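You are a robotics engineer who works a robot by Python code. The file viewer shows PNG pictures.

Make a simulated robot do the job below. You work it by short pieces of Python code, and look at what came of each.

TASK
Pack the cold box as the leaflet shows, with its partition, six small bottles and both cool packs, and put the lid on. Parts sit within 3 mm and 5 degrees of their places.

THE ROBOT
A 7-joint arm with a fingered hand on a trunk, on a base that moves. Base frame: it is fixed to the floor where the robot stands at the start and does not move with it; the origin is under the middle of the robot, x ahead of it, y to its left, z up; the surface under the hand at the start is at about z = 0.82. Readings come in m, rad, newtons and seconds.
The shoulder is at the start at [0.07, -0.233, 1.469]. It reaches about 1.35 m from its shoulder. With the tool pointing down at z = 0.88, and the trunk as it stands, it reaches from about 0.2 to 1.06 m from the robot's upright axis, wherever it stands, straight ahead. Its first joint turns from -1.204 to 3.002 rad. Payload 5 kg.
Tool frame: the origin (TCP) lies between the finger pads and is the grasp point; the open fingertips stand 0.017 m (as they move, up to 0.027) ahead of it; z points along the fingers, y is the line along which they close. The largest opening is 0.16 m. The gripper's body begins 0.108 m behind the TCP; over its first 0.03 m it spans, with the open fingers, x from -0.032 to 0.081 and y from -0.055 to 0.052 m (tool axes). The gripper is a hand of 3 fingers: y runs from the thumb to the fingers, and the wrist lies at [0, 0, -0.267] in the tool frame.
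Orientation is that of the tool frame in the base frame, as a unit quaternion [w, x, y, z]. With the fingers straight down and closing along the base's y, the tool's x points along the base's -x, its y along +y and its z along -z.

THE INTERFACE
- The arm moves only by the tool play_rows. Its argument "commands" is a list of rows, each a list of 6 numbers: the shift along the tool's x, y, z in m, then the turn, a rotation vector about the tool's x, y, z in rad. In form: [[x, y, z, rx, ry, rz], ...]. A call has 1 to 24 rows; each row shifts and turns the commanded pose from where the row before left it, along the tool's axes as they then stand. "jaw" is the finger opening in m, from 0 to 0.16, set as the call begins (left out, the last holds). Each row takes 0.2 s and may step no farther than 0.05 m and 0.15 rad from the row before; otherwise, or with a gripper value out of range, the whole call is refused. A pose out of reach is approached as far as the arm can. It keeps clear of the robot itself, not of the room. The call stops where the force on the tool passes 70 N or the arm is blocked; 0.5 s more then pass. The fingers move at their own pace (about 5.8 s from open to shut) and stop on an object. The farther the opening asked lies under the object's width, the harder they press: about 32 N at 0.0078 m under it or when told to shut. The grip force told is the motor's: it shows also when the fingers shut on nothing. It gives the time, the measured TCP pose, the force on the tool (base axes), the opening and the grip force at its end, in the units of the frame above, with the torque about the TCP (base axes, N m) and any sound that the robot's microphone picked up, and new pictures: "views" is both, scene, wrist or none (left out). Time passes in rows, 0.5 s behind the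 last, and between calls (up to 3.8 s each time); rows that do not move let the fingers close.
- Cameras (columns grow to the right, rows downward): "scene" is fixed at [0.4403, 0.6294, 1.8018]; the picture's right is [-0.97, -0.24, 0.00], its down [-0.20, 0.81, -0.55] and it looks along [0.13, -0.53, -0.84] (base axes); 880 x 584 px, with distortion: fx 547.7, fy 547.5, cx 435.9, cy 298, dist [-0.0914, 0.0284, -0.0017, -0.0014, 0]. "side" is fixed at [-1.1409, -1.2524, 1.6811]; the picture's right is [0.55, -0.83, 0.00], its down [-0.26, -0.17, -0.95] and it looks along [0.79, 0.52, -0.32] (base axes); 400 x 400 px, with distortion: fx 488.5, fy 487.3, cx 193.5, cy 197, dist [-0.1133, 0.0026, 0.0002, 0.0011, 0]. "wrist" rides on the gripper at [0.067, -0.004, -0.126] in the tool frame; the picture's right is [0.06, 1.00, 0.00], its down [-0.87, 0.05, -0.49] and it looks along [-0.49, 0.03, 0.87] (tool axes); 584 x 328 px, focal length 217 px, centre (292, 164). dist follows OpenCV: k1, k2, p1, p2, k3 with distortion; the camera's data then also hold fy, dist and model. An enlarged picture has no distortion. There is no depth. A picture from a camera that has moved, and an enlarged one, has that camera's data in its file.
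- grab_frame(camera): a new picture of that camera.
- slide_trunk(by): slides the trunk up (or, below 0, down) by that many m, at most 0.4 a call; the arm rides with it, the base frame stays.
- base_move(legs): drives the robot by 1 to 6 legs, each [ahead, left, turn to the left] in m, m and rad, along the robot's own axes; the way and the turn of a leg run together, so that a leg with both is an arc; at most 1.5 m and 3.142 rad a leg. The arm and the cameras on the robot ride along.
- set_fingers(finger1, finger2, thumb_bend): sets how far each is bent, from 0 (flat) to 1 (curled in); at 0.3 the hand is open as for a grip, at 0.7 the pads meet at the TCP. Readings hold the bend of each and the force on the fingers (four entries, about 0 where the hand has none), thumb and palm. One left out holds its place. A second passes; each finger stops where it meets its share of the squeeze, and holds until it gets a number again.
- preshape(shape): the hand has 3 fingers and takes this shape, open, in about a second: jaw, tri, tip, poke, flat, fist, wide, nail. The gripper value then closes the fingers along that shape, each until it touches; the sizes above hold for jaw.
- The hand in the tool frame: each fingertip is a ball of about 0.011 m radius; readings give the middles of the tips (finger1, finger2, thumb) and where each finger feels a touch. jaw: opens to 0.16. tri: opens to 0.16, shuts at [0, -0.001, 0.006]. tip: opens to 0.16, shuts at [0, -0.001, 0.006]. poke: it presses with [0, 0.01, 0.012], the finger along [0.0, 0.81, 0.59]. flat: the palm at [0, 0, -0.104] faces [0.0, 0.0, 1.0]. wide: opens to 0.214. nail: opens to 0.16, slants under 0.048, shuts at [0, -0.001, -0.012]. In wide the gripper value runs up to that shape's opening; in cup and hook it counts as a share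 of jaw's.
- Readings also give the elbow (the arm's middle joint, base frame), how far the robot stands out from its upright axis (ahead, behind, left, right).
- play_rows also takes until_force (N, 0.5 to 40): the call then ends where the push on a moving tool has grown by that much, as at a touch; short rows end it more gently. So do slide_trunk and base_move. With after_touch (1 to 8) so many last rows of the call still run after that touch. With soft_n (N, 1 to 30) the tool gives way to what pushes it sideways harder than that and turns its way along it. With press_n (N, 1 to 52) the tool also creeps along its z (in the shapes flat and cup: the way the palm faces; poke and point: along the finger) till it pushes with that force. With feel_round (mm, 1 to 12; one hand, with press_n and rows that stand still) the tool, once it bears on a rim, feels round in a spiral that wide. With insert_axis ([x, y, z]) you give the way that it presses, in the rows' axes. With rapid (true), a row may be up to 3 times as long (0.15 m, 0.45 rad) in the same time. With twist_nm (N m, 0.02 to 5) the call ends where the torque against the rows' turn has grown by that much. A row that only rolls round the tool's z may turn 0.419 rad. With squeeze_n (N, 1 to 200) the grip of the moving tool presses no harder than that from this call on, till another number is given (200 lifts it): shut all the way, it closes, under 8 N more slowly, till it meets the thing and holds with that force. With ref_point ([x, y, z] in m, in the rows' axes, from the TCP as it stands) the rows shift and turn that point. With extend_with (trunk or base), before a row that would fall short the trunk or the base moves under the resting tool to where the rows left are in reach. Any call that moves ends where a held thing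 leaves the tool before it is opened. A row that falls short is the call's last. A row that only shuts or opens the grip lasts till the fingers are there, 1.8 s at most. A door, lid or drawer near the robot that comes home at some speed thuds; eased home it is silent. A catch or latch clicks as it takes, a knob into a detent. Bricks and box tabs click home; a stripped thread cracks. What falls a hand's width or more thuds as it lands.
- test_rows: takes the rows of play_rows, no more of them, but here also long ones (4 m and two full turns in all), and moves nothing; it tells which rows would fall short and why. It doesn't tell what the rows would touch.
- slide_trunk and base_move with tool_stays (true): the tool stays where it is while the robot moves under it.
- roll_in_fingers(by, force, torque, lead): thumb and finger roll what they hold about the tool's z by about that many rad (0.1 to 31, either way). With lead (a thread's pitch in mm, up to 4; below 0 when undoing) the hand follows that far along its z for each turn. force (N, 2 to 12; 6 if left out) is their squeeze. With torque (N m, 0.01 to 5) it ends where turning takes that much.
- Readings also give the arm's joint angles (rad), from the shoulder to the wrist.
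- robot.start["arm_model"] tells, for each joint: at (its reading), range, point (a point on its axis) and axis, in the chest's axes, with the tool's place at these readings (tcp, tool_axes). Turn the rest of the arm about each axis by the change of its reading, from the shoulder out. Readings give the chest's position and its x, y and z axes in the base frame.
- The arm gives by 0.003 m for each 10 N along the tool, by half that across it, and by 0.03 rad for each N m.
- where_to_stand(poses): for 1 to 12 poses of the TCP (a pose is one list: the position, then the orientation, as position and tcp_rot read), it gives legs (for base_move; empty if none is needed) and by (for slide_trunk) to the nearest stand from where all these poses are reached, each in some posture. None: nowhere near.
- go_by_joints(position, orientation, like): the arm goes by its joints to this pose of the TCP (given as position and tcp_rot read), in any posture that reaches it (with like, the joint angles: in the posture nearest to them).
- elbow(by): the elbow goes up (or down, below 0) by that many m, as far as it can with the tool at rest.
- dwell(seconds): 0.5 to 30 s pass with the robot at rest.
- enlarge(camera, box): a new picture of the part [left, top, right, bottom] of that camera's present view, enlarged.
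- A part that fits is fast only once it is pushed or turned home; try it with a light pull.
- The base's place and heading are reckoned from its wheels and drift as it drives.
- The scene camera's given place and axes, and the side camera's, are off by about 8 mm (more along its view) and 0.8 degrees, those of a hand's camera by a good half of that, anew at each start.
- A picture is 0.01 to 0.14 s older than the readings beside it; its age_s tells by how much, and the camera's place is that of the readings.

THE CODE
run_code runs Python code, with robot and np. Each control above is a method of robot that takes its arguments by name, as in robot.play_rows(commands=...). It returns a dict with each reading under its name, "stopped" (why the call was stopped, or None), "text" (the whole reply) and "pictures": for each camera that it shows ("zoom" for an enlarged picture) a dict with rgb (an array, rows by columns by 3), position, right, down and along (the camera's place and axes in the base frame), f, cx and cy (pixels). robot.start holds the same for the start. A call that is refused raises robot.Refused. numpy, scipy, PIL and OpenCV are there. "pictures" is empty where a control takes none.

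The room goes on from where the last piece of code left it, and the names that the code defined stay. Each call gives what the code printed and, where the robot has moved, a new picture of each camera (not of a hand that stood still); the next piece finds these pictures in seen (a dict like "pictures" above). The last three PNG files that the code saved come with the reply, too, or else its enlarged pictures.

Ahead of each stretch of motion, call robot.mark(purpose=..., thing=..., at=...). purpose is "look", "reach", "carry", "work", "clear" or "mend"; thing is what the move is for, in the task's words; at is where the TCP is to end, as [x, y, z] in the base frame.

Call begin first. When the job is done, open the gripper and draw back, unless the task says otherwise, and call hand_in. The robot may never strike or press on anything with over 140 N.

Request:
begin()

```text
The code runs in /workdir/runs/start0.
clock: 0.0
position: [0.741, -0.3054, 1.2018]
tcp_rot: [0.0, -0.001, 1.0, -0.001]
contact_force: [0.8, 0.3, -0.1]
torque: [0.02, 0.0, 0.0]
gripper_width: 0.1598
grasp_force: 0.1
shape: jaw
bend: [0.3, 0.3, 0.3]
finger forces: [0.1, 0.0, 0.0, 0.1, 0.0, 0.0]
fingertips: [[0.0152, 0.0888, 0.0067], [-0.0152, 0.0898, 0.0067], [0.0006, -0.0921, 0.0055]]
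joint angles: [-0.806, 2.532, 0.599, 1.918, -0.934, 0.415, 1.14]
elbow: [0.4323, -0.5344, 1.7736]
trunk travel left (down, up): [-0.859, 0.081]
robot x, y, heading: [-0.0032, -0.0056, 0.001]
stands out: [0.802, 0.28, 0.28, 0.643]
chest position: [0.0057, -0.0061, 1.4688]
chest axes: [[1.0, 0.0, -0.0043], [0.0, 1.0, 0.0041], [0.0043, -0.0041, 1.0]]
at 0 s; pictures: scene, wrist, side
```

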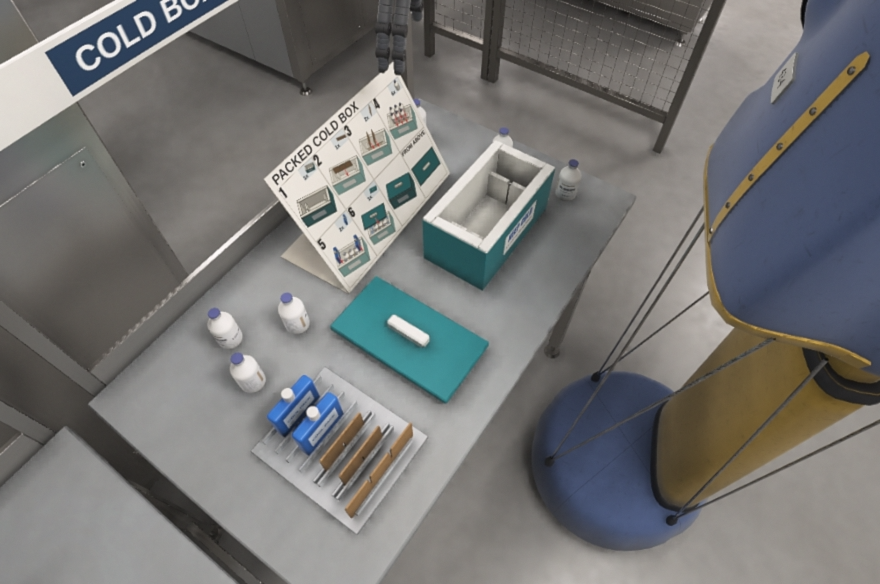

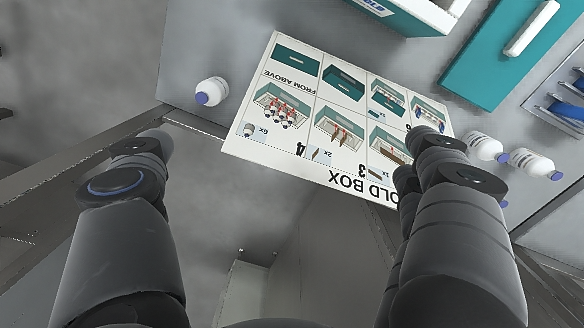

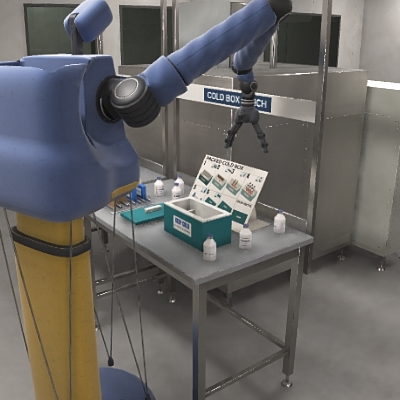

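```python
from PIL import Image
import cv2, json
print(robot.start.keys())
for k,v in robot.start.items():
    if k!='pictures': print(k, v)
for c,p in robot.start['pictures'].items():
    print(c,{k:v for k,v in p.items() if k!='rgb'})
def zoom(cam,box,name=None):
    r=robot.enlarge(camera=cam,box=box)
    p=r['pictures']['zoom']
    if name: Image.fromarray(p['rgb']).save(name)
    return p
z=zoom('scene',[255,55,465,300],'a.png')
print(z['rgb'].shape,{k:v for k,v in z.items() if k!='rgb'})
z=zoom('wrist',[210,20,470,220],'b.png')
```

```text
dict_keys(['stopped', 'text', 'clock', 'position', 'tcp_rot', 'contact_force', 'torque', 'gripper_width', 'grasp_force', 'shape', 'bend', 'finger forces', 'fingertips', 'joint angles', 'elbow', 'trunk travel left (down, up)', 'robot x, y, heading', 'stands out', 'chest position', 'chest axes', 'pictures', 'arm_model'])
stopped None
text clock: 0.0
position: [0.741, -0.3054, 1.2018]
tcp_rot: [0.0, -0.001, 1.0, -0.001]
contact_force: [0.8, 0.3, -0.1]
torque: [0.02, 0.0, 0.0]
gripper_width: 0.1598
grasp_force: 0.1
shape: jaw
bend: [0.3, 0.3, 0.3]
finger forces: [0.1, 0.0, 0.0, 0.1, 0.0, 0.0]
fingertips: [[0.0152, 0.0888, 0.0067], [-0.0152, 0.0898, 0.0067], [0.0006, -0.0921, 0.0055]]
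joint angles: [-0.806, 2.532, 0.599, 1.918, -0.934, 0.415, 1.14]
elbow: [0.4323, -0.5344, 1.7736]
trunk travel left (down, up): [-0.859, 0.081]
robot x, y, heading: [-0.0032, -0.0056, 0.001]
stands out: [0.802, 0.28, 0.28, 0.643]
chest position: [0.0057, -0.0061, 1.4688]
chest axes: [[1.0, 0.0, -0.0043], [0.0, 1.0, 0.0041], [0.0043, -0.0041, 1.0]]
clock 0.0
position [0.741, -0.3054, 1.2018]
tcp_rot [0.0, -0.001, 1.0, -0.001]
contact_force [0.8, 0.3, -0.1]
torque [0.02, 0.0, 0.0]
gripper_width 0.1598
grasp_force 0.1
shape jaw
bend [0.3, 0.3, 0.3]
finger forces [0.1, 0.0, 0.0, 0.1, 0.0, 0.0]
fingertips [[0.0152, 0.0888, 0.0067], [-0.0152, 0.0898, 0.0067], [0.0006, -0.0921, 0.0055]]
joint angles [-0.806, 2.532, 0.599, 1.918, -0.934, 0.415, 1.14]
elbow [0.4323, -0.5344, 1.7736]
trunk travel left (down, up) [-0.859, 0.081]
robot x, y, heading [-0.0032, -0.0056, 0.001]
stands out [0.802, 0.28, 0.28, 0.643]
chest position [0.0057, -0.0061, 1.4688]
chest axes [[1.0, 0.0, -0.0043], [0.0, 1.0, 0.0041], [0.0043, -0.0041, 1.0]]
arm_model {'at': [-0.80599, 2.53317, 0.59865, 1.91724, -0.93462, 0.41539, 1.14057], 'range': [[-1.15192, 2.96706], [-0.40143, 2.56563], [-2.56563, 2.56563], [0.03491, 2.51327], [-1.46608, 1.46608], [-2.00713, 2.00713], [-3.00197, 3.00197]], 'point': [[0.0636, -0.1392, 0.0014], [0.0636, -0.2272, 0.0018], [0.163, -0.3231, 0.0983], [0.4251, -0.5295, 0.3096], [0.693, -0.2779, 0.0944], [0.7282, -0.2944, 0.0086], [0.7286, -0.2948, -0.0464]], 'axis': [[0.0, -1.0, 0.0041], [-0.6955, 0.003, 0.7185], [0.5896, -0.5692, 0.573], [-0.0527, 0.6809, 0.7305], [0.8283, -0.3789, 0.4129], [0.4174, 0.9087, -0.0035], [0.0078, -0.0075, -0.9999]], 'slides': [False, False, False, False, False, False, False], 'tcp': [0.7303, -0.2964, -0.2581], 'tool_axes': [[-1.0, 0.0003, -0.0078], [0.0004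, 1.0, -0.0075], [0.0078, -0.0075, -0.9999]]}
scene {'position': array([0.4403, 0.6294, 1.8018]), 'right': array([-0.9706, -0.2406,  0.    ]), 'down': array([-0.2017,  0.8138, -0.545 ]), 'along': array([ 0.1311, -0.529 , -0.8384]), 'f': 547.7, 'cx': 435.9, 'cy': 298.0, 'fy': 547.5, 'dist': array([-0.0914,  0.0284, -0.0017, -0.0014,  0.    ]), 'model': 'radial', 'age_s': 0.1}
wrist {'position': array([ 0.6736, -0.31  ,  1.3276]), 'right': array([-6.40e-02,  9.98e-01,  8.00e-04]), 'down': array([0.8697, 0.0553, 0.4905]), 'along': array([ 0.4894,  0.032 , -0.8714]), 'f': 216.6, 'cx': 292.0, 'cy': 164.0, 'age_s': 0.11}
side {'position': array([-1.1409, -1.2524,  1.6811]), 'right': array([ 0.5513, -0.8343,  0.    ]), 'down': array([-0.2635, -0.1741, -0.9488]), 'along': array([ 0.7916,  0.5231, -0.3159]), 'f': 488.5, 'cx': 193.5, 'cy': 197.0, 'fy': 487.3, 'dist': array([-0.1133,  0.0026,  0.0002,  0.0011,  0.    ]), 'model': 'radial', 'age_s': 0.093}
(580, 880, 3) {'position': array([0.4403, 0.6294, 1.8018]), 'right': array([-0.9706, -0.2406,  0.    ]), 'down': array([-0.2017,  0.8138, -0.545 ]), 'along': array([ 0.1311, -0.529 , -0.8384]), 'f': 1266.8, 'cx': 619.6, 'cy': 575.3, 'age_s': 0.1}
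at 0 s; pictures: a.png, b.png
```

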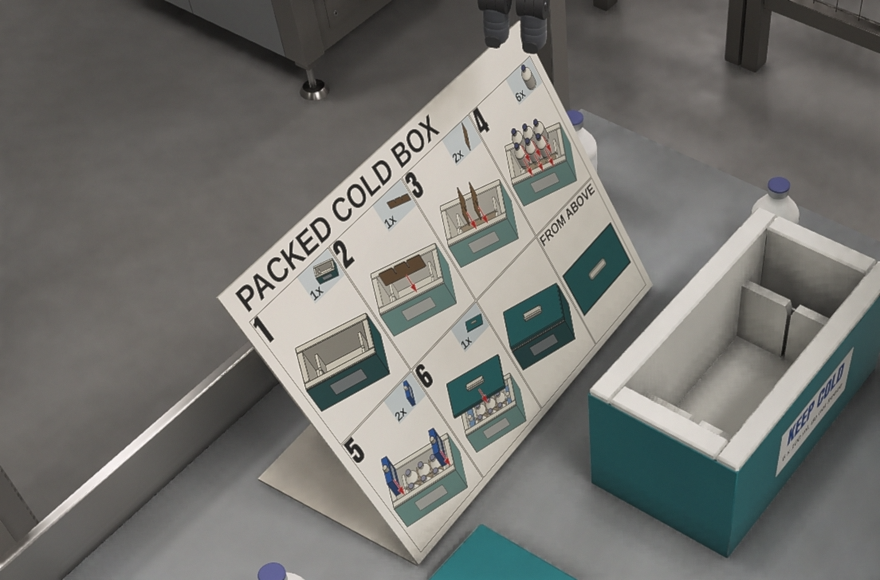

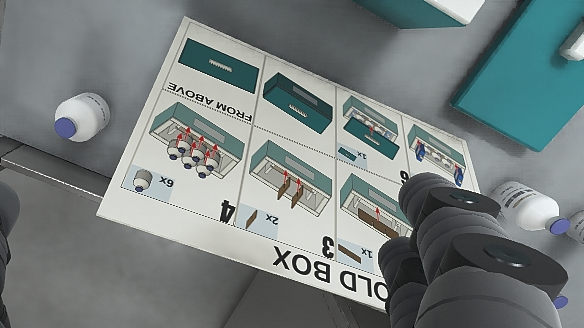

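```python
z=zoom('scene',[285,140,395,230],'a.png')
z=zoom('scene',[345,75,445,175],'b.png')
z=zoom('scene',[310,180,420,285],'c.png')
```

```text
at 0 s; pictures: a.png, b.png, c.png
```

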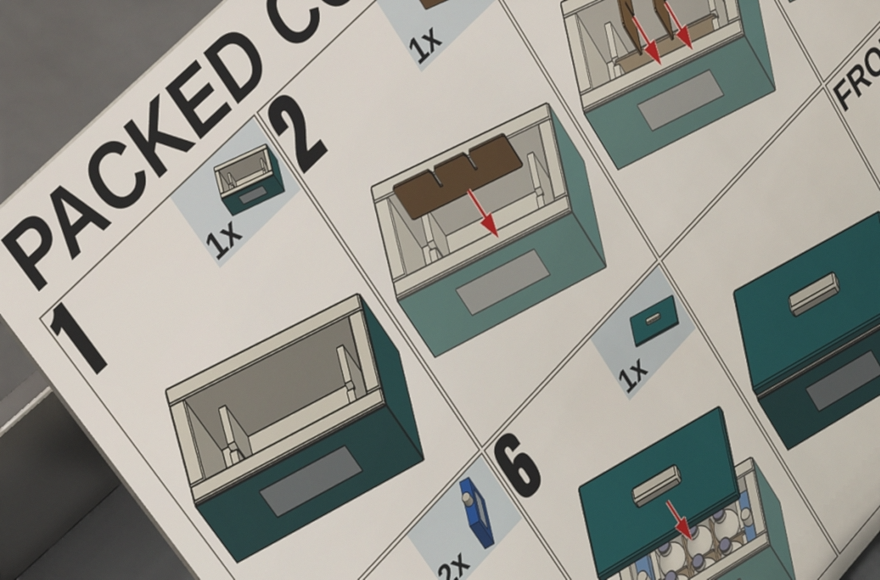

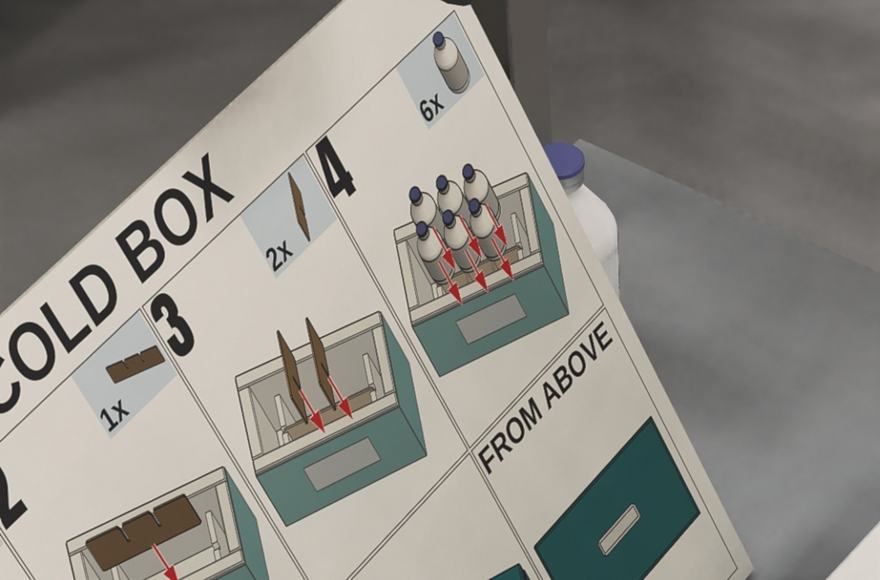

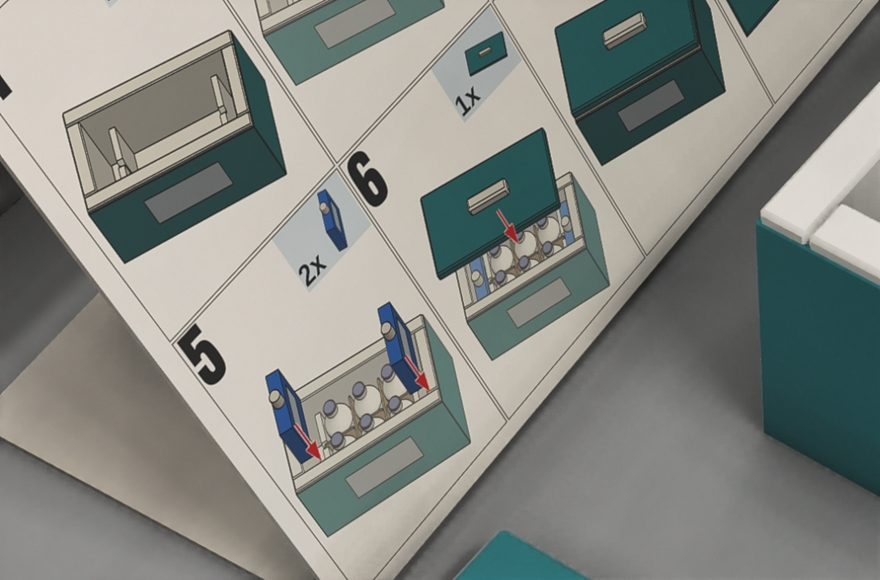

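```python
zbox=zoom('scene',[410,120,600,295],'a.png')
zrack=zoom('scene',[245,360,435,540],'b.png')
zb=zoom('scene',[190,280,330,400],'c.png')
```

```text
at 0 s; pictures: a.png, b.png, c.png
```

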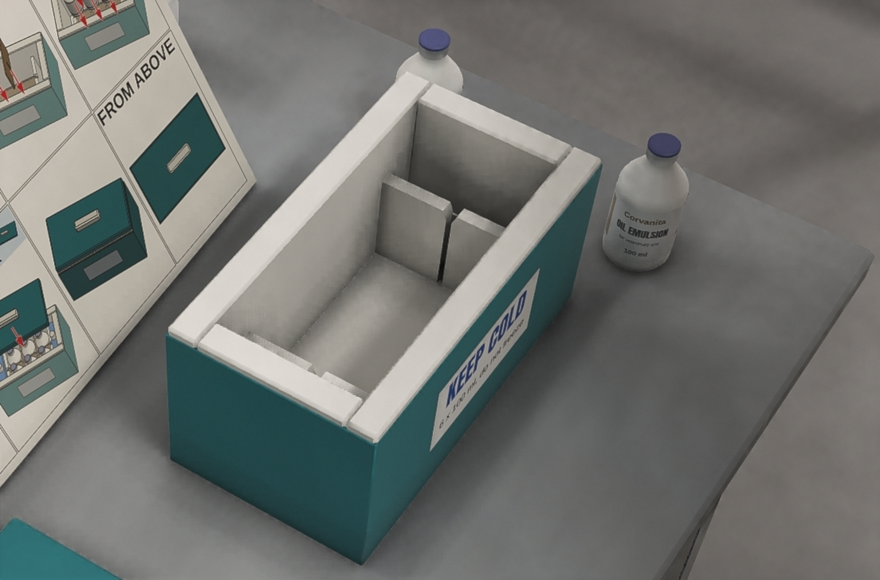

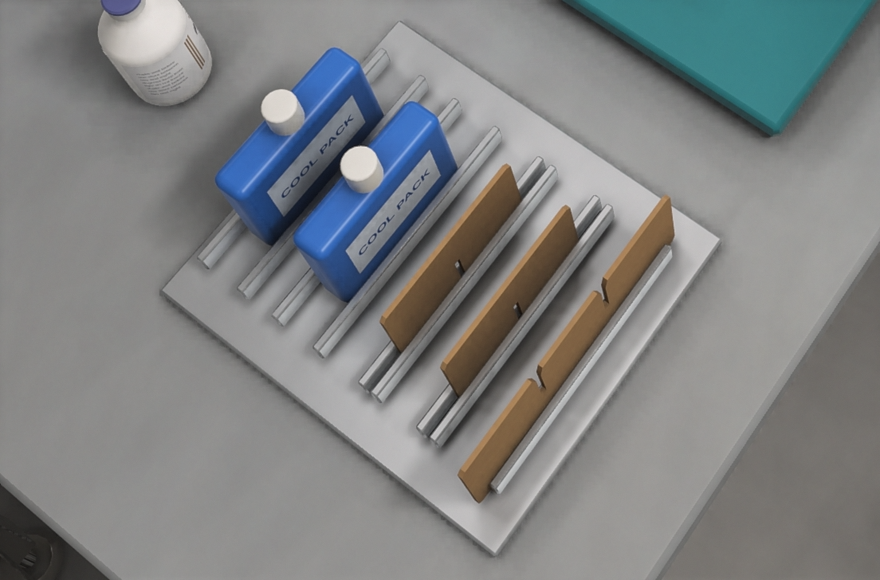

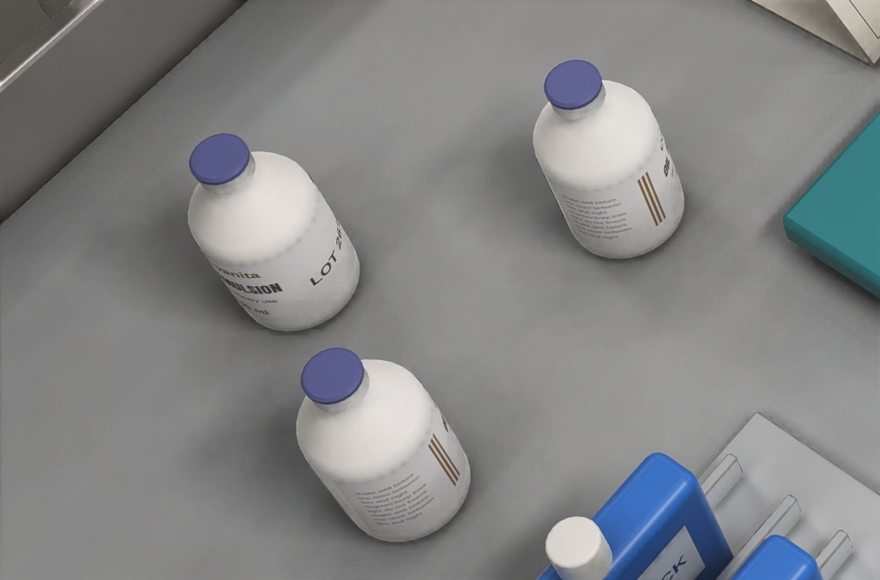

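```python
zs1=zoom('side',[150,180,300,270],'a.png')
zs2=zoom('side',[100,165,190,235],'b.png')
zlid=zoom('scene',[320,270,500,410],'c.png')
for p in (zbox,zrack,zb,zs1,zs2,zlid): print(p['rgb'].shape,p['f'],p['cx'],p['cy'])
```

```text
(580, 880, 3) 1785.1 209.9 589.7
(580, 880, 3) 1697.7 745.1 -192.8
(580, 880, 3) 2594.8 1285.5 85.5
(400, 400, 3) 1295.1 115.6 124.9
(400, 400, 3) 2158.5 415.4 186.6
(580, 880, 3) 2252.6 547.3 115.2
at 0 s; pictures: a.png, b.png, c.png
```

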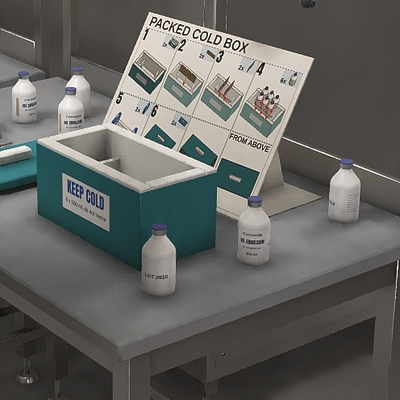

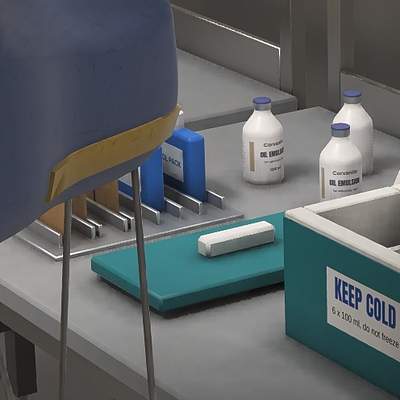

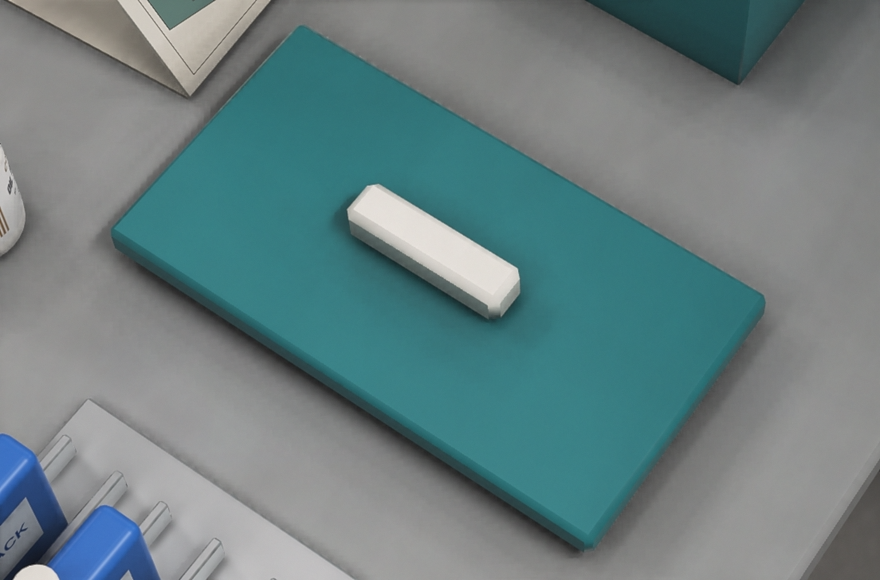

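```python
from scipy.spatial.transform import Rotation as Rot
np.set_printoptions(precision=4,suppress=True,linewidth=150)
def ray(p,uv):
    x=(uv[0]-p['cx'])/p['f']; y=(uv[1]-p['cy'])/p.get('fy',p['f'])
    if 'dist' in p:
        K=np.array([[p['f'],0,p['cx']],[0,p['fy'],p['cy']],[0,0,1]])
        x,y=cv2.undistortPoints(np.array([[uv]],float),K,np.array(p['dist']))[0,0]
    d=x*p['right']+y*p['down']+p['along']
    return np.array(p['position']),d/np.linalg.norm(d)
def onz(p,uv,z):
    o,d=ray(p,uv); return o+d*(z-o[2])/d[2]
def tri(obs):
    A=np.zeros((3,3));b=np.zeros(3);rs=[ray(p,uv) for p,uv in obs]
    for o,d in rs:
        M=np.eye(3)-np.outer(d,d);A+=M;b+=M@o
    X=np.linalg.solve(A,b)
    return X,[round(float(np.linalg.norm(np.cross(X-o,d))),4) for o,d in rs]
def proj(p,X):
    v=np.array(X)-p['position'];z=v@p['along']
    return np.array([p['cx']+p['f']*(v@p['right'])/z,p['cy']+p['f']*(v@p['down'])/z])
w0=robot.start['pictures']['wrist']
print('bA',tri([(zbox,(664,144)),(zs1,(159,226))]))
print('bB',tri([(zbox,(434,39)),(zs1,(255,199))]))
print('bC',tri([(w0,(201,98)),(zs1,(346,161))]))
print('bD',tri([(zb,(573,83)),(zs2,(340,126))]))
print('bE',tri([(zb,(219,158)),(zs2,(352,93))]))
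print('bF',tri([(zb,(332,375)),(zs2,(262,100))]))
print('box top corner (left,front)',tri([(zbox,(377,443)),(zs1,(37,141))]))
print('box top corner (right,front)',tri([(zbox,(602,163)),(zs1,(140,193))]))
print('box top corner (right,back)',tri([(zbox,(408,72)),(zs1,(217,168))]))
print('box top corner (left,back)',tri([(zbox,(167,331)),(zs1,(104,125))]))
print('box bottom (left,front)',tri([(zbox,(362,565)),(zs1,(38,213))]))
for uv in [(362,565),(171,460)]: print(onz(zbox,uv,.82))
print('lid',[onz(zlid,uv,.84) for uv in [(302,25),(766,297),(591,537),(110,232)]], onz(zlid,(433,245),.86))
print('rack',[onz(zrack,uv,.825) for uv in [(401,21),(720,240),(496,553),(162,291)]])
print('long',[onz(zrack,uv,.875) for uv in [(460,474),(668,196)]])
print('c1',[onz(zrack,uv,.875) for uv in [(443,366),(568,206)]])
print('c2',[onz(zrack,uv,.875) for uv in [(381,319),(508,165)]])
print('p',[onz(zrack,uv,.93) for uv in [(279,105),(359,162)]])
```

```text
bA (array([ 0.359 , -0.3394,  0.942 ]), [0.0021, 0.0021])
bB (array([ 0.5308, -0.4071,  0.9424]), [0.0018, 0.0018])
bC (array([ 0.7654, -0.4577,  0.9441]), [0.0044, 0.0044])
bD (array([0.8419, 0.1606, 0.9487]), [0.0039, 0.0039])
bE (array([0.9597, 0.2262, 0.9506]), [0.0037, 0.0037])
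bF (array([0.8769, 0.3015, 0.9499]), [0.0046, 0.0046])
box top corner (left,front) (array([ 0.4978, -0.0146,  0.9719]), [0.0028, 0.0028])
box top corner (right,front) (array([ 0.399 , -0.2813,  0.9685]), [0.0025, 0.0025])
box top corner (right,back) (array([ 0.5397, -0.333 ,  0.9744]), [0.0003, 0.0003])
box top corner (left,back) (array([ 0.6349, -0.0617,  0.9741]), [0.0075, 0.0075])
box bottom (left,front) (array([ 0.497 , -0.015 ,  0.8425]), [0.0034, 0.0034])
[ 0.5008 -0.0332  0.82  ]
[ 0.6454 -0.087   0.82  ]
lid [array([ 0.7287, -0.0012,  0.84  ]), array([0.4627, 0.0989, 0.84  ]), array([0.5165, 0.2395, 0.84  ]), array([0.7833, 0.141 , 0.84  ])] [0.623  0.1206 0.86  ]
rack [array([0.766 , 0.2226, 0.825 ]), array([0.5343, 0.3116, 0.825 ]), array([0.6079, 0.506 , 0.825 ]), array([0.8404, 0.4186, 0.825 ])]
long [array([0.6295, 0.4806, 0.875 ]), array([0.5644, 0.3102, 0.875 ])]
c1 [array([0.6565, 0.4306, 0.875 ]), array([0.6177, 0.3295, 0.875 ])]
c2 [array([0.6977, 0.4149, 0.875 ]), array([0.6582, 0.3145, 0.875 ])]
p [array([0.7784, 0.3305, 0.93  ]), array([0.7238, 0.3509, 0.93  ])]
at 0 s; pictures: none, as the robot has not moved
```

```python
zh1=zoom('side',[205,70,295,160],'a.png')
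zh2=zoom('scene',[340,0,460,90],'b.png')
Image.fromarray(zh1['rgb']).resize((1000,1000),Image.LANCZOS).save('a.png')
Image.fromarray(w0['rgb']).resize((1752,984),Image.LANCZOS).save('c.png')
P0=np.array(robot.start['position']);q=robot.start['tcp_rot'];R0=Rot.from_quat([*q[1:],q[0]]).as_matrix()
for t in robot.start['fingertips']:
    X=P0+R0@np.array(t);print(X,proj(zh1,X)*2.5,proj(zh2,X),proj(w0,X)*3)
```

```text
[ 0.7256 -0.2166  1.1949] [281.3773 887.3011] [416.3952 467.531 ] [1280.7473  425.822 ]
[ 0.756  -0.2156  1.1949] [315.2777 873.2535] [317.649  454.6962] [1239.1556  540.3254]
[ 0.7406 -0.3975  1.1965] [702.5671 933.0816] [526.9338 128.3289] [462.7515 442.9144]
at 0 s; pictures: b.png, a.png, c.png
```

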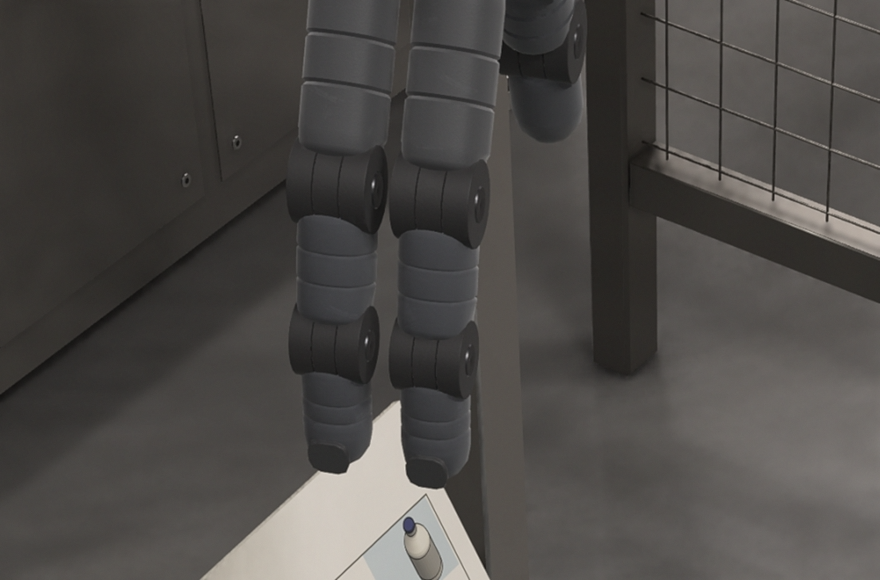

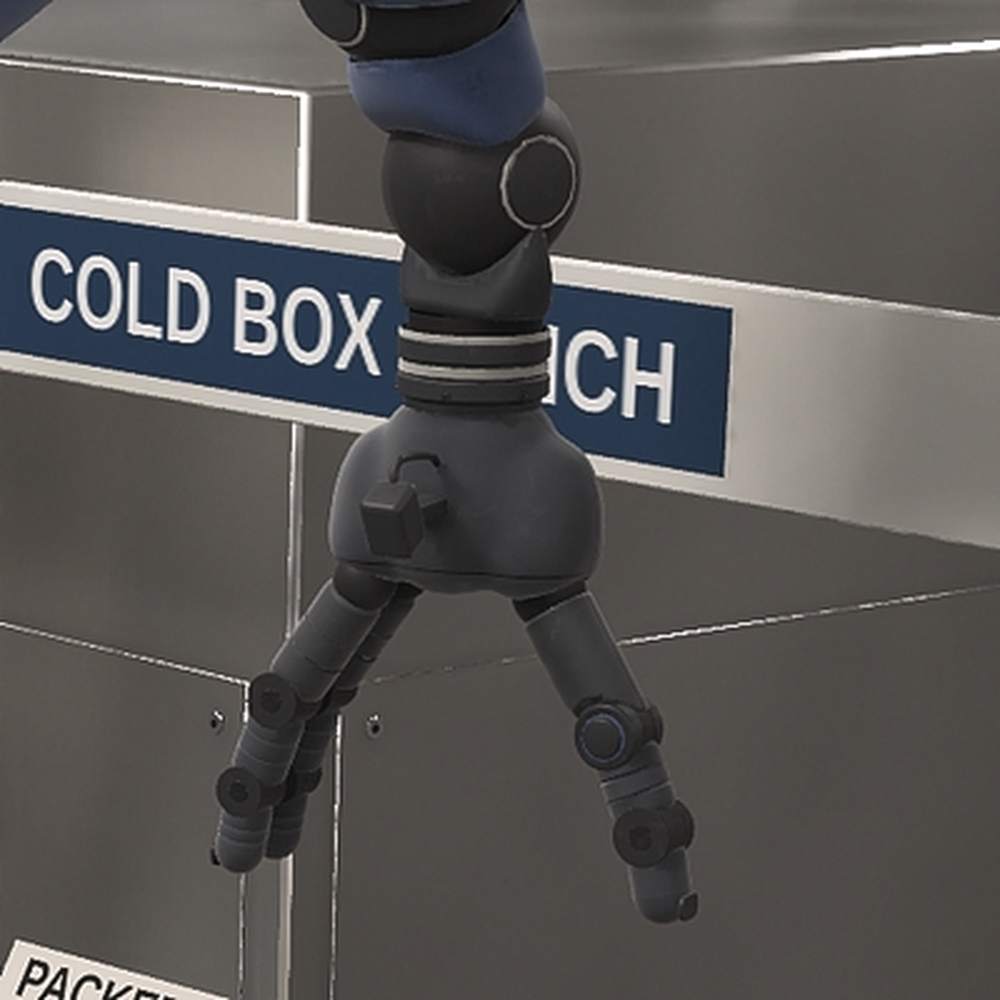

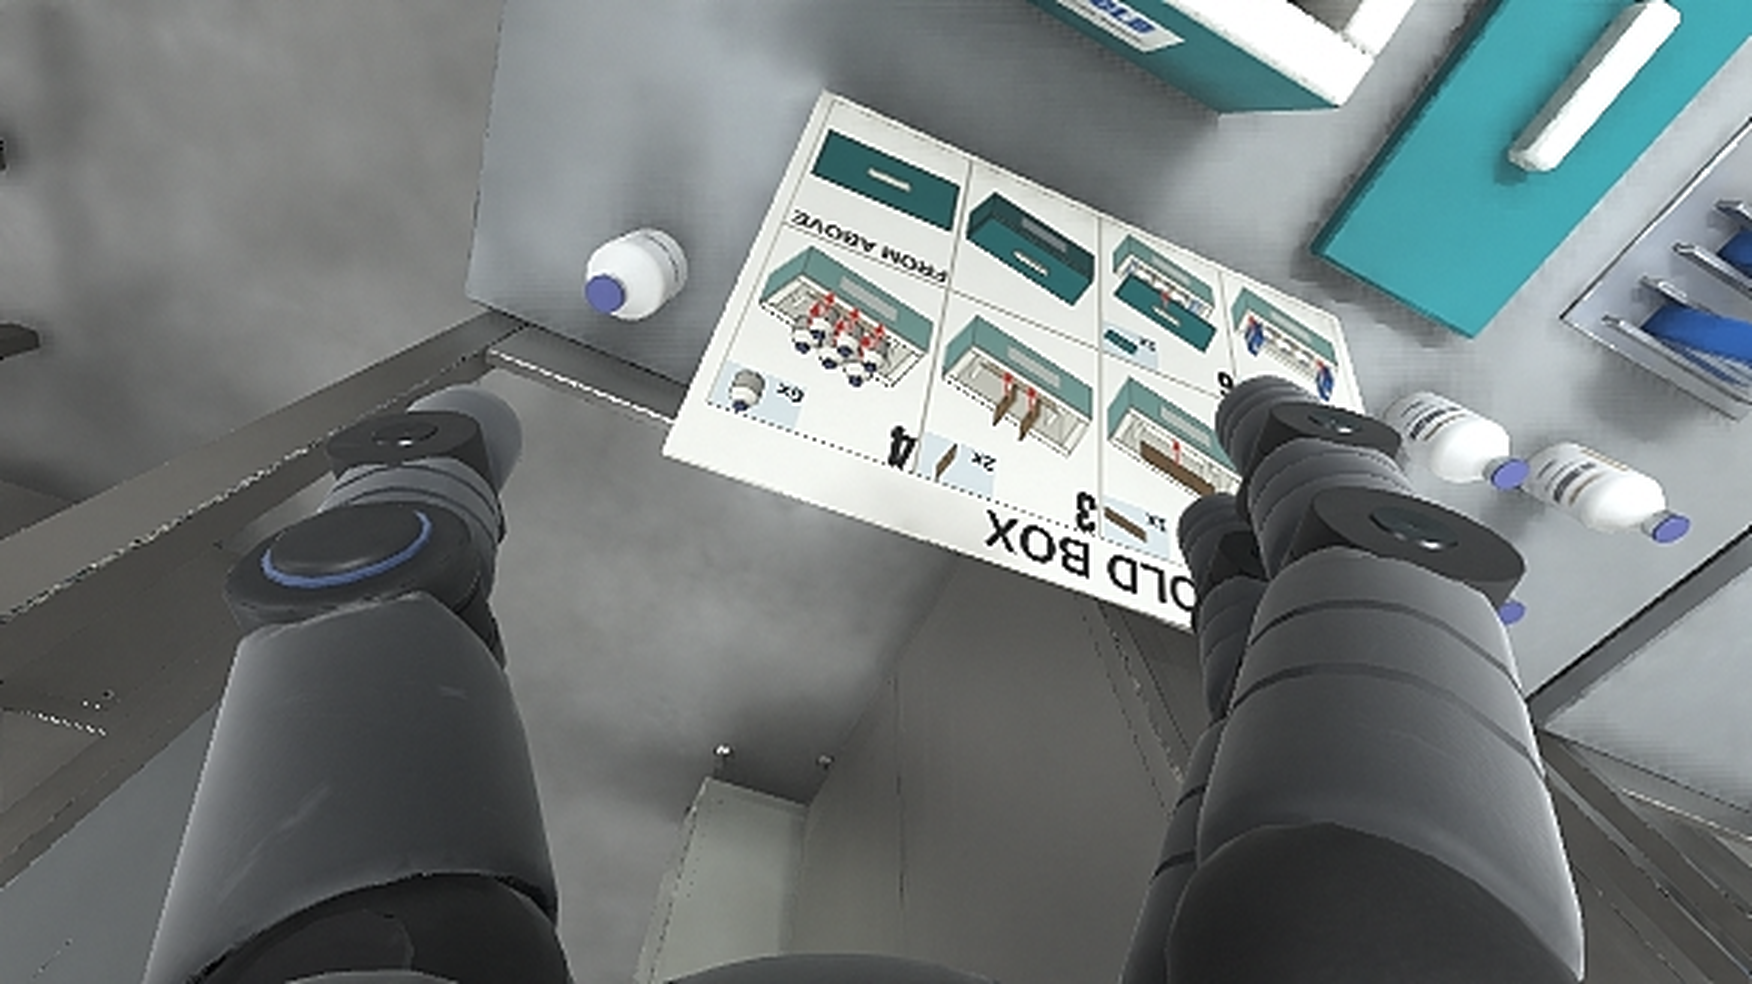

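```python
import time, pickle
SIZE={'wrist':(584,328),'scene':(880,584),'side':(400,400)}
def pose_of(r):
    q=r['tcp_rot'];return np.array(r['position'],float),Rot.from_quat([*q[1:],q[0]]).as_matrix()
LAST=robot.start
def mosaic(cam,S=4,region=None):
    W,H=SIZE[cam]; base=robot.start['pictures'][cam]
    l,t,r,b=region or (0,0,W,H)
    tw,th=W/S,H/S
    nx=max(1,int(np.ceil(((r-l)-tw)/(tw*0.92)))+1); ny=max(1,int(np.ceil(((b-t)-th)/(th*0.92)))+1)
    F=base['f']*S; CX=(base['cx']-l)*S; CY=(base['cy']-t)*S
    OW,OH=int((r-l)*S),int((b-t)*S)
    acc=np.zeros((OH,OW,3),np.float32);ws=np.zeros((OH,OW),np.float32)
    for y in np.linspace(t,b-th,ny):
        for x in np.linspace(l,r-tw,nx):
            x=min(max(x,0),W-tw);y=min(max(y,0),H-th)
            p=zoom(cam,[int(round(x)),int(round(y)),int(round(x+tw)),int(round(y+th))])
            s=F/p['f']
            # index coords: u_idx=u-0.5
            M=np.array([[s,0,CX-0.5-s*(p['cx']-0.5)],[0,s,CY-0.5-s*(p['cy']-0.5)]])
            h,w=p['rgb'].shape[:2]
            wt=np.outer(np.minimum(np.arange(h),np.arange(h)[::-1]).clip(0,15)+0.01,np.minimum(np.arange(w),np.arange(w)[::-1]).clip(0,15)+0.01).astype(np.float32)
            ww=cv2.warpAffine(wt,M,(OW,OH))
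            acc+=cv2.warpAffine(p['rgb'].astype(np.float32),M,(OW,OH),flags=cv2.INTER_CUBIC,borderMode=cv2.BORDER_REPLICATE)*ww[...,None];ws+=ww
    img=(acc/np.maximum(ws,1e-9)[...,None]).clip(0,255).astype(np.uint8)
    out=dict(rgb=img,f=F,cx=CX-0.5,cy=CY-0.5,cam=cam,**{k:np.array(p[k]) for k in('position','right','down','along')})
    out['tcp'],out['R']=pose_of(LAST); out['tips']=np.array(LAST['fingertips'])
    return out
V={}
t0=time.time()
V['w0']=mosaic('wrist',4);print(time.time()-t0)
V['s0']=mosaic('scene',5,(170,0,660,560));print(time.time()-t0)
V['d0']=mosaic('side',6,(90,90,330,300));print(time.time()-t0)
def show(v,box=None,name='a.png',sc=None,pts=None,lines=None,grid=0):
    im=V[v]['rgb'] if isinstance(v,str) else v['rgb']
    l,t,r,b=box or (0,0,im.shape[1],im.shape[0])
    sc=sc or min(1400/(r-l),1000/(b-t))
    M=np.array([[sc,0,-l*sc],[0,sc,-t*sc]],float)
    src=im if sc>=0.8 else cv2.GaussianBlur(im,(0,0),0.4/sc)
    c=cv2.warpAffine(src,M,(int((r-l)*sc),int((b-t)*sc)),flags=cv2.INTER_CUBIC)
    T=lambda u:(int(round((u[0]-l)*sc*16)),int(round((u[1]-t)*sc*16)))
    for a,bb in (lines or []): cv2.line(c,T(a),T(bb),(255,0,0),1,cv2.LINE_AA,4)
    for u in (pts or []): cv2.circle(c,T(u),40,(255,0,255),1,cv2.LINE_AA,4)
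    Image.fromarray(c).save(name); print(name,'origin',l,t,'scale',sc)
show('w0',name='a.png');show('s0',name='b.png');show('d0',name='c.png')
```

```text
10.281114101409912
31.050655841827393
36.30156588554382
a.png origin 0 0 scale 0.5993150684931506
b.png origin 0 0 scale 0.35714285714285715
c.png origin 0 0 scale 0.7936507936507936
at 0 s; pictures: a.png, b.png, c.png
```

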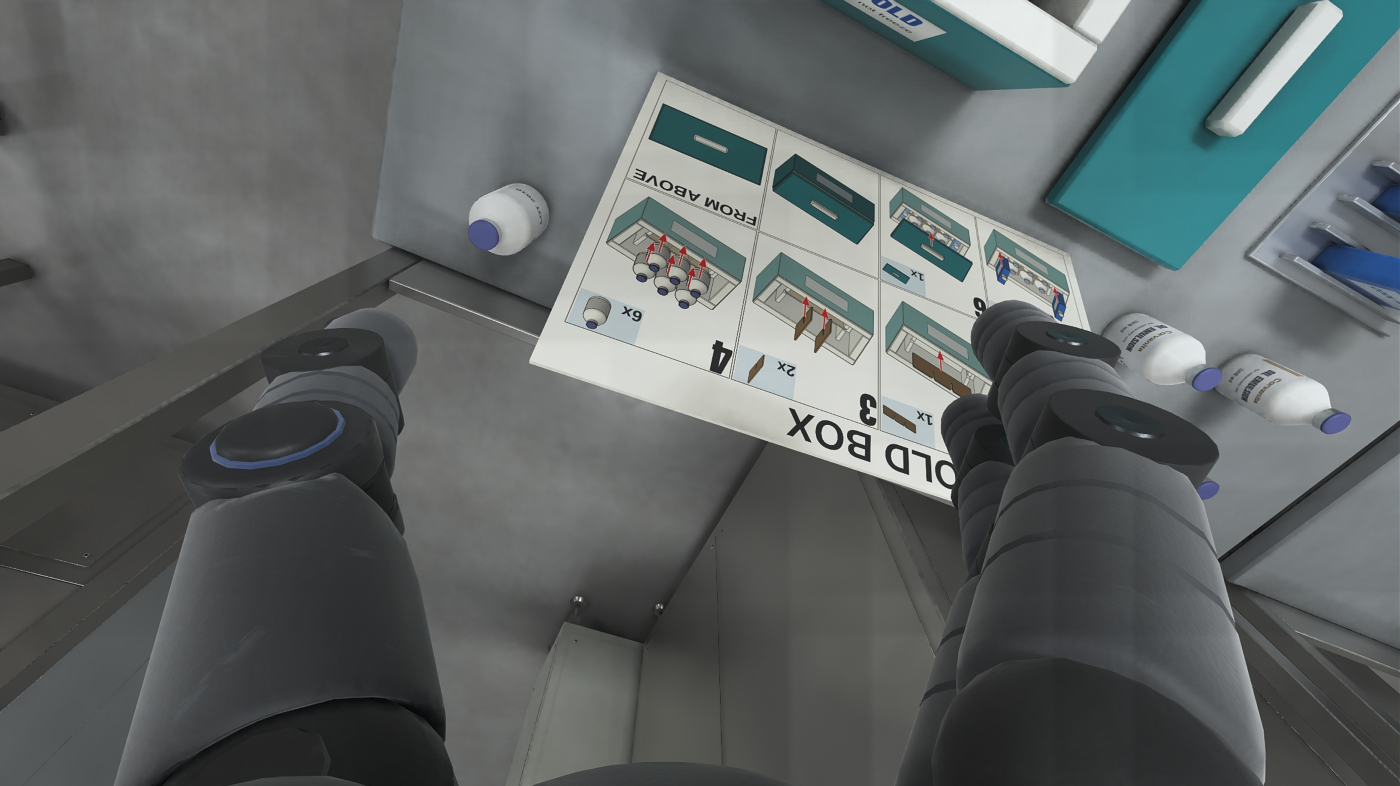

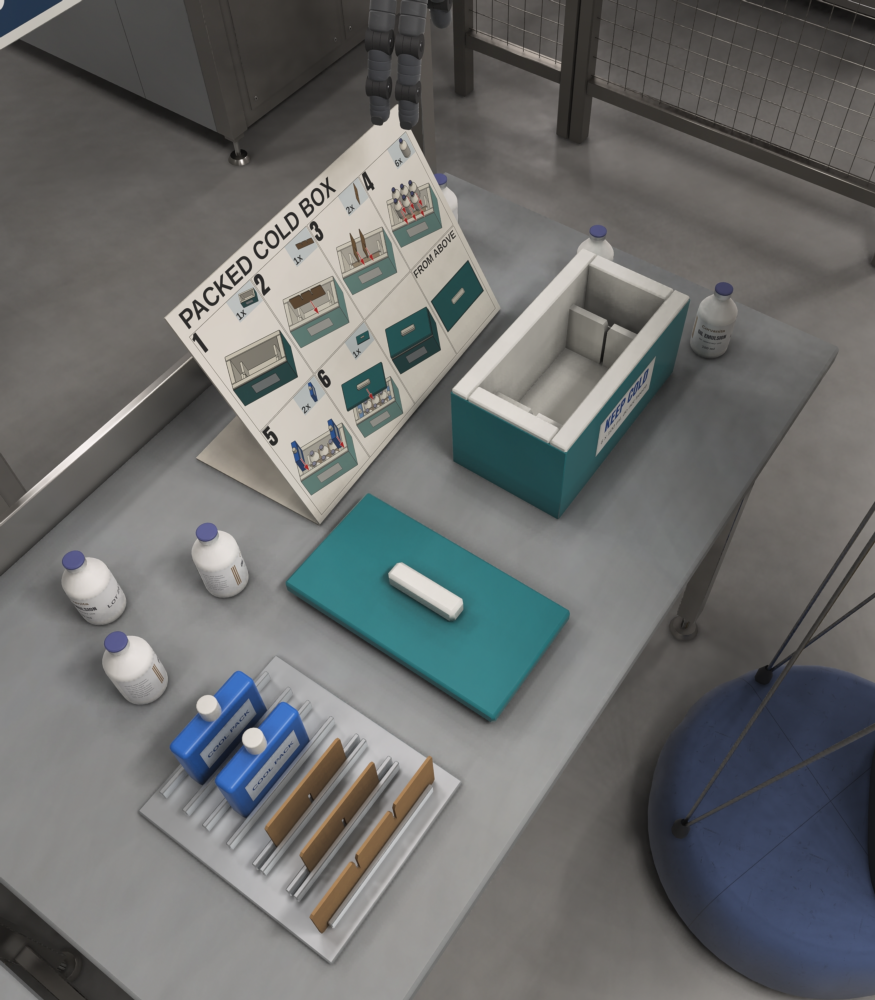

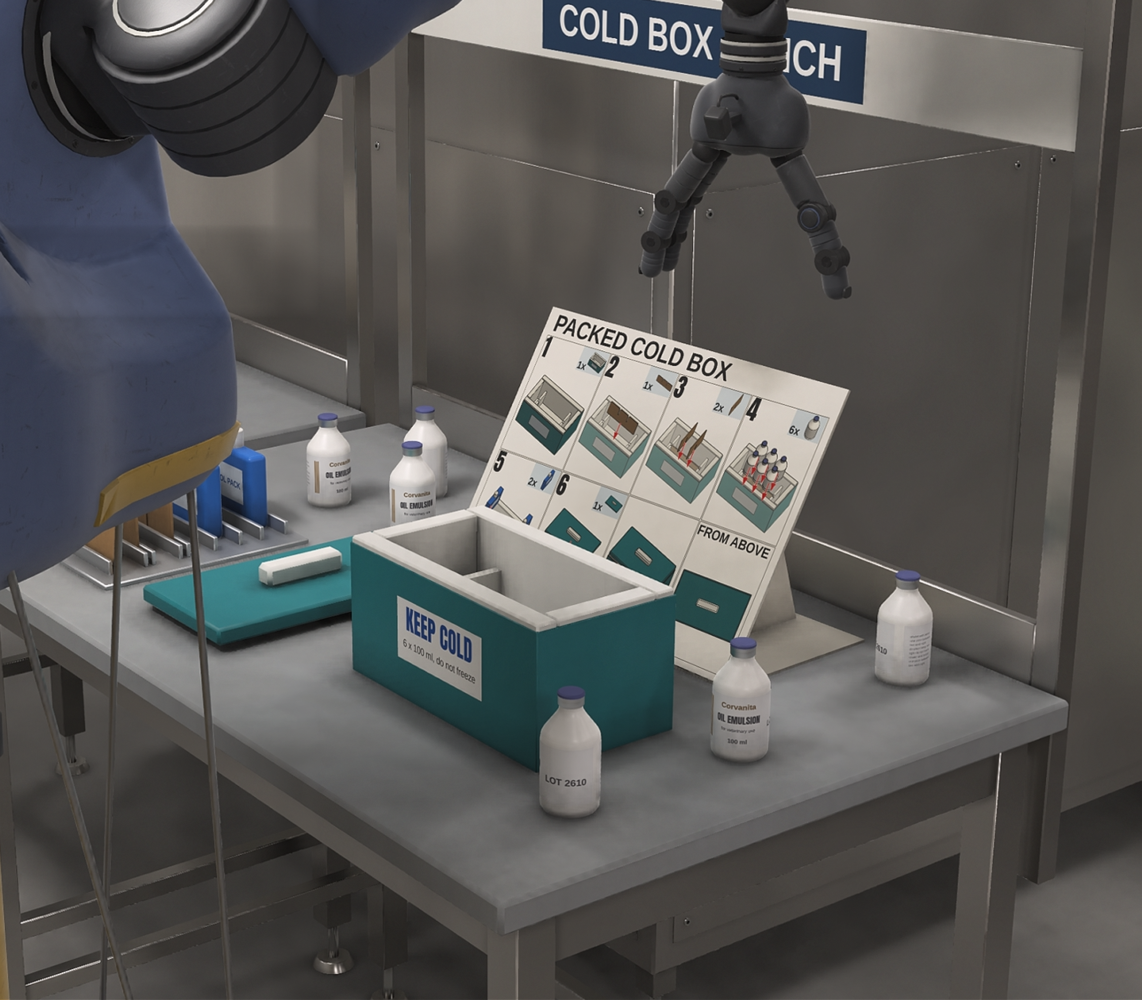

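```python
from scipy.spatial.transform import Slerp
from scipy.interpolate import PchipInterpolator
RD=np.diag([-1.,1,-1])
def Rz(d): return Rot.from_euler('z',d,degrees=True).as_matrix()
def RY(psi): return Rz(psi)@RD
def quat(R):
    q=Rot.from_matrix(R).as_quat();return [float(q[3]),*map(float,q[:3])]
def cur(): return pose_of(LAST)
def yaw_of(R): return np.degrees(np.arctan2(-R[0,1],R[1,1]))
def rows_from(poses,start=None):
    p,R=start or cur();rows=[]
    for p2,R2 in poses:
        rows.append([*map(float,R.T@(p2-p)),*map(float,Rot.from_matrix(R.T@R2).as_rotvec())]);p,R=p2,R2
    return rows
def path(wps,step=0.04,astep=0.12,blend=0.04,start=None,ease=True,nmin=1):
    # polyline through waypoints with rounded corners, resampled
    p0,R0=start or cur();P=[p0]+[np.array(w[0],float) for w in wps];Rs=[R0]+[w[1] for w in wps]
    sl=Slerp(np.arange(len(P)),Rot.from_matrix(np.array(Rs)))
    L=[max(np.linalg.norm(P[i+1]-P[i]),1e-6) for i in range(len(P)-1)]
    Q=[np.r_[P[i],i] for i in range(len(P))];dense=[Q[0]]
    for i in range(1,len(P)-1):
        a=Q[i]+(Q[i-1]-Q[i])*min(blend/L[i-1],0.5);b=Q[i]+(Q[i+1]-Q[i])*min(blend/L[i],0.5)
        dense+=list(np.linspace(dense[-1],a,30)[1:])
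        dense+=[(1-t)**2*a+2*t*(1-t)*Q[i]+t*t*b for t in np.linspace(0,1,20)[1:]]
    dense+=list(np.linspace(dense[-1],Q[-1],30)[1:]);D=np.array(dense);D[:,3]=D[:,3].clip(0,len(P)-1)
    rr=sl(D[:,3]);da=(rr[:-1].inv()*rr[1:]).magnitude();dp=np.linalg.norm(np.diff(D[:,:3],axis=0),axis=1)
    c=np.r_[0,np.cumsum(np.maximum(dp/step,da/astep)+1e-9)]
    n=max(nmin,int(np.ceil(c[-1])));w=np.ones(n)
    if ease and n>=3: w=np.r_[0.5,np.ones(n-1),0.5]
    out=[]
    for s in np.cumsum(w)/w.sum()*c[-1]:
        q=np.array([np.interp(s,c,D[:,k]) for k in range(4)]);out.append((q[:3],sl(q[3]).as_matrix()))
    return out
def brief(r):
    p,R=pose_of(r)
    print('t',r['clock'],'pos',p,'yaw %.2f'%yaw_of(R),'z-axis',R[:,2],'F',r['contact_force'],'T',r['torque'],'w',r['gripper_width'],'gf',r['grasp_force'],'stop',r['stopped'])
    print('   tips',r['fingertips'],'ff',r['finger forces'],'q',r['joint angles'])
    known=('clock','position','tcp_rot','contact_force','torque','gripper_width','grasp_force','shape','bend','finger forces','fingertips','joint angles','elbow','trunk','robot x','stands out','chest','at ')
    for l in r['text'].split('\n'):
        if not l.startswith(known): print('   >',l)
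def play(rows,**kw):
    global LAST
    for i in range(0,len(rows),24):
        LAST=robot.play_rows(commands=rows[i:i+24],**kw)
        if LAST['stopped']: break
    brief(LAST);return LAST
def go(wps,step=0.04,astep=0.12,blend=0.04,hold=0,nmin=1,**kw):
    rows=rows_from(path(wps,step,astep,blend,nmin=nmin))+[[0]*6]*hold
    return play(rows,**kw)
def mark(p,t,at): robot.mark(purpose=p,thing=t,at=[float(x) for x in at])
rows=rows_from(path([((0.55,-0.17,1.14),RY(60)),((0.597,0.395,1.02),RY(69.5)),((0.597,0.395,0.89),RY(69.5))],step=0.07,astep=0.2))
print(len(rows),robot.test_rows(commands=rows)['text'])
print(robot.where_to_stand(poses=[[0.597,0.395,0.88,*quat(RY(69.5))],[0.778,0.33,0.92,*quat(RY(-20))],[0.96,0.226,0.93,*quat(RY(-20))],[0.877,0.30,0.93,*quat(RY(-20))],[0.36,-0.34,0.93,*quat(RY(-20))],[0.765,-0.458,0.93,*quat(RY(-20))]])['text'])
```

```text
17 would fall short: row 7, 8, 9, 10, 11, 12, 13, 14, 15, 16, 17 (row 7: joint 1, 2 at its end (1 is at the shoulder); short by 0.018 m and 0.017 rad; another posture of the arm reaches the last pose; with extend_with the robot looks for a place from which the rows are in reach)
fingertips at the last pose, as now bent (base frame): [[0.508, 0.414, 0.885], [0.518, 0.442, 0.885], [0.683, 0.364, 0.887]]
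legs: [[0.15, 0.225, 0.0]]
by: 0.0
at 0 s; pictures: scene, wrist, side
```

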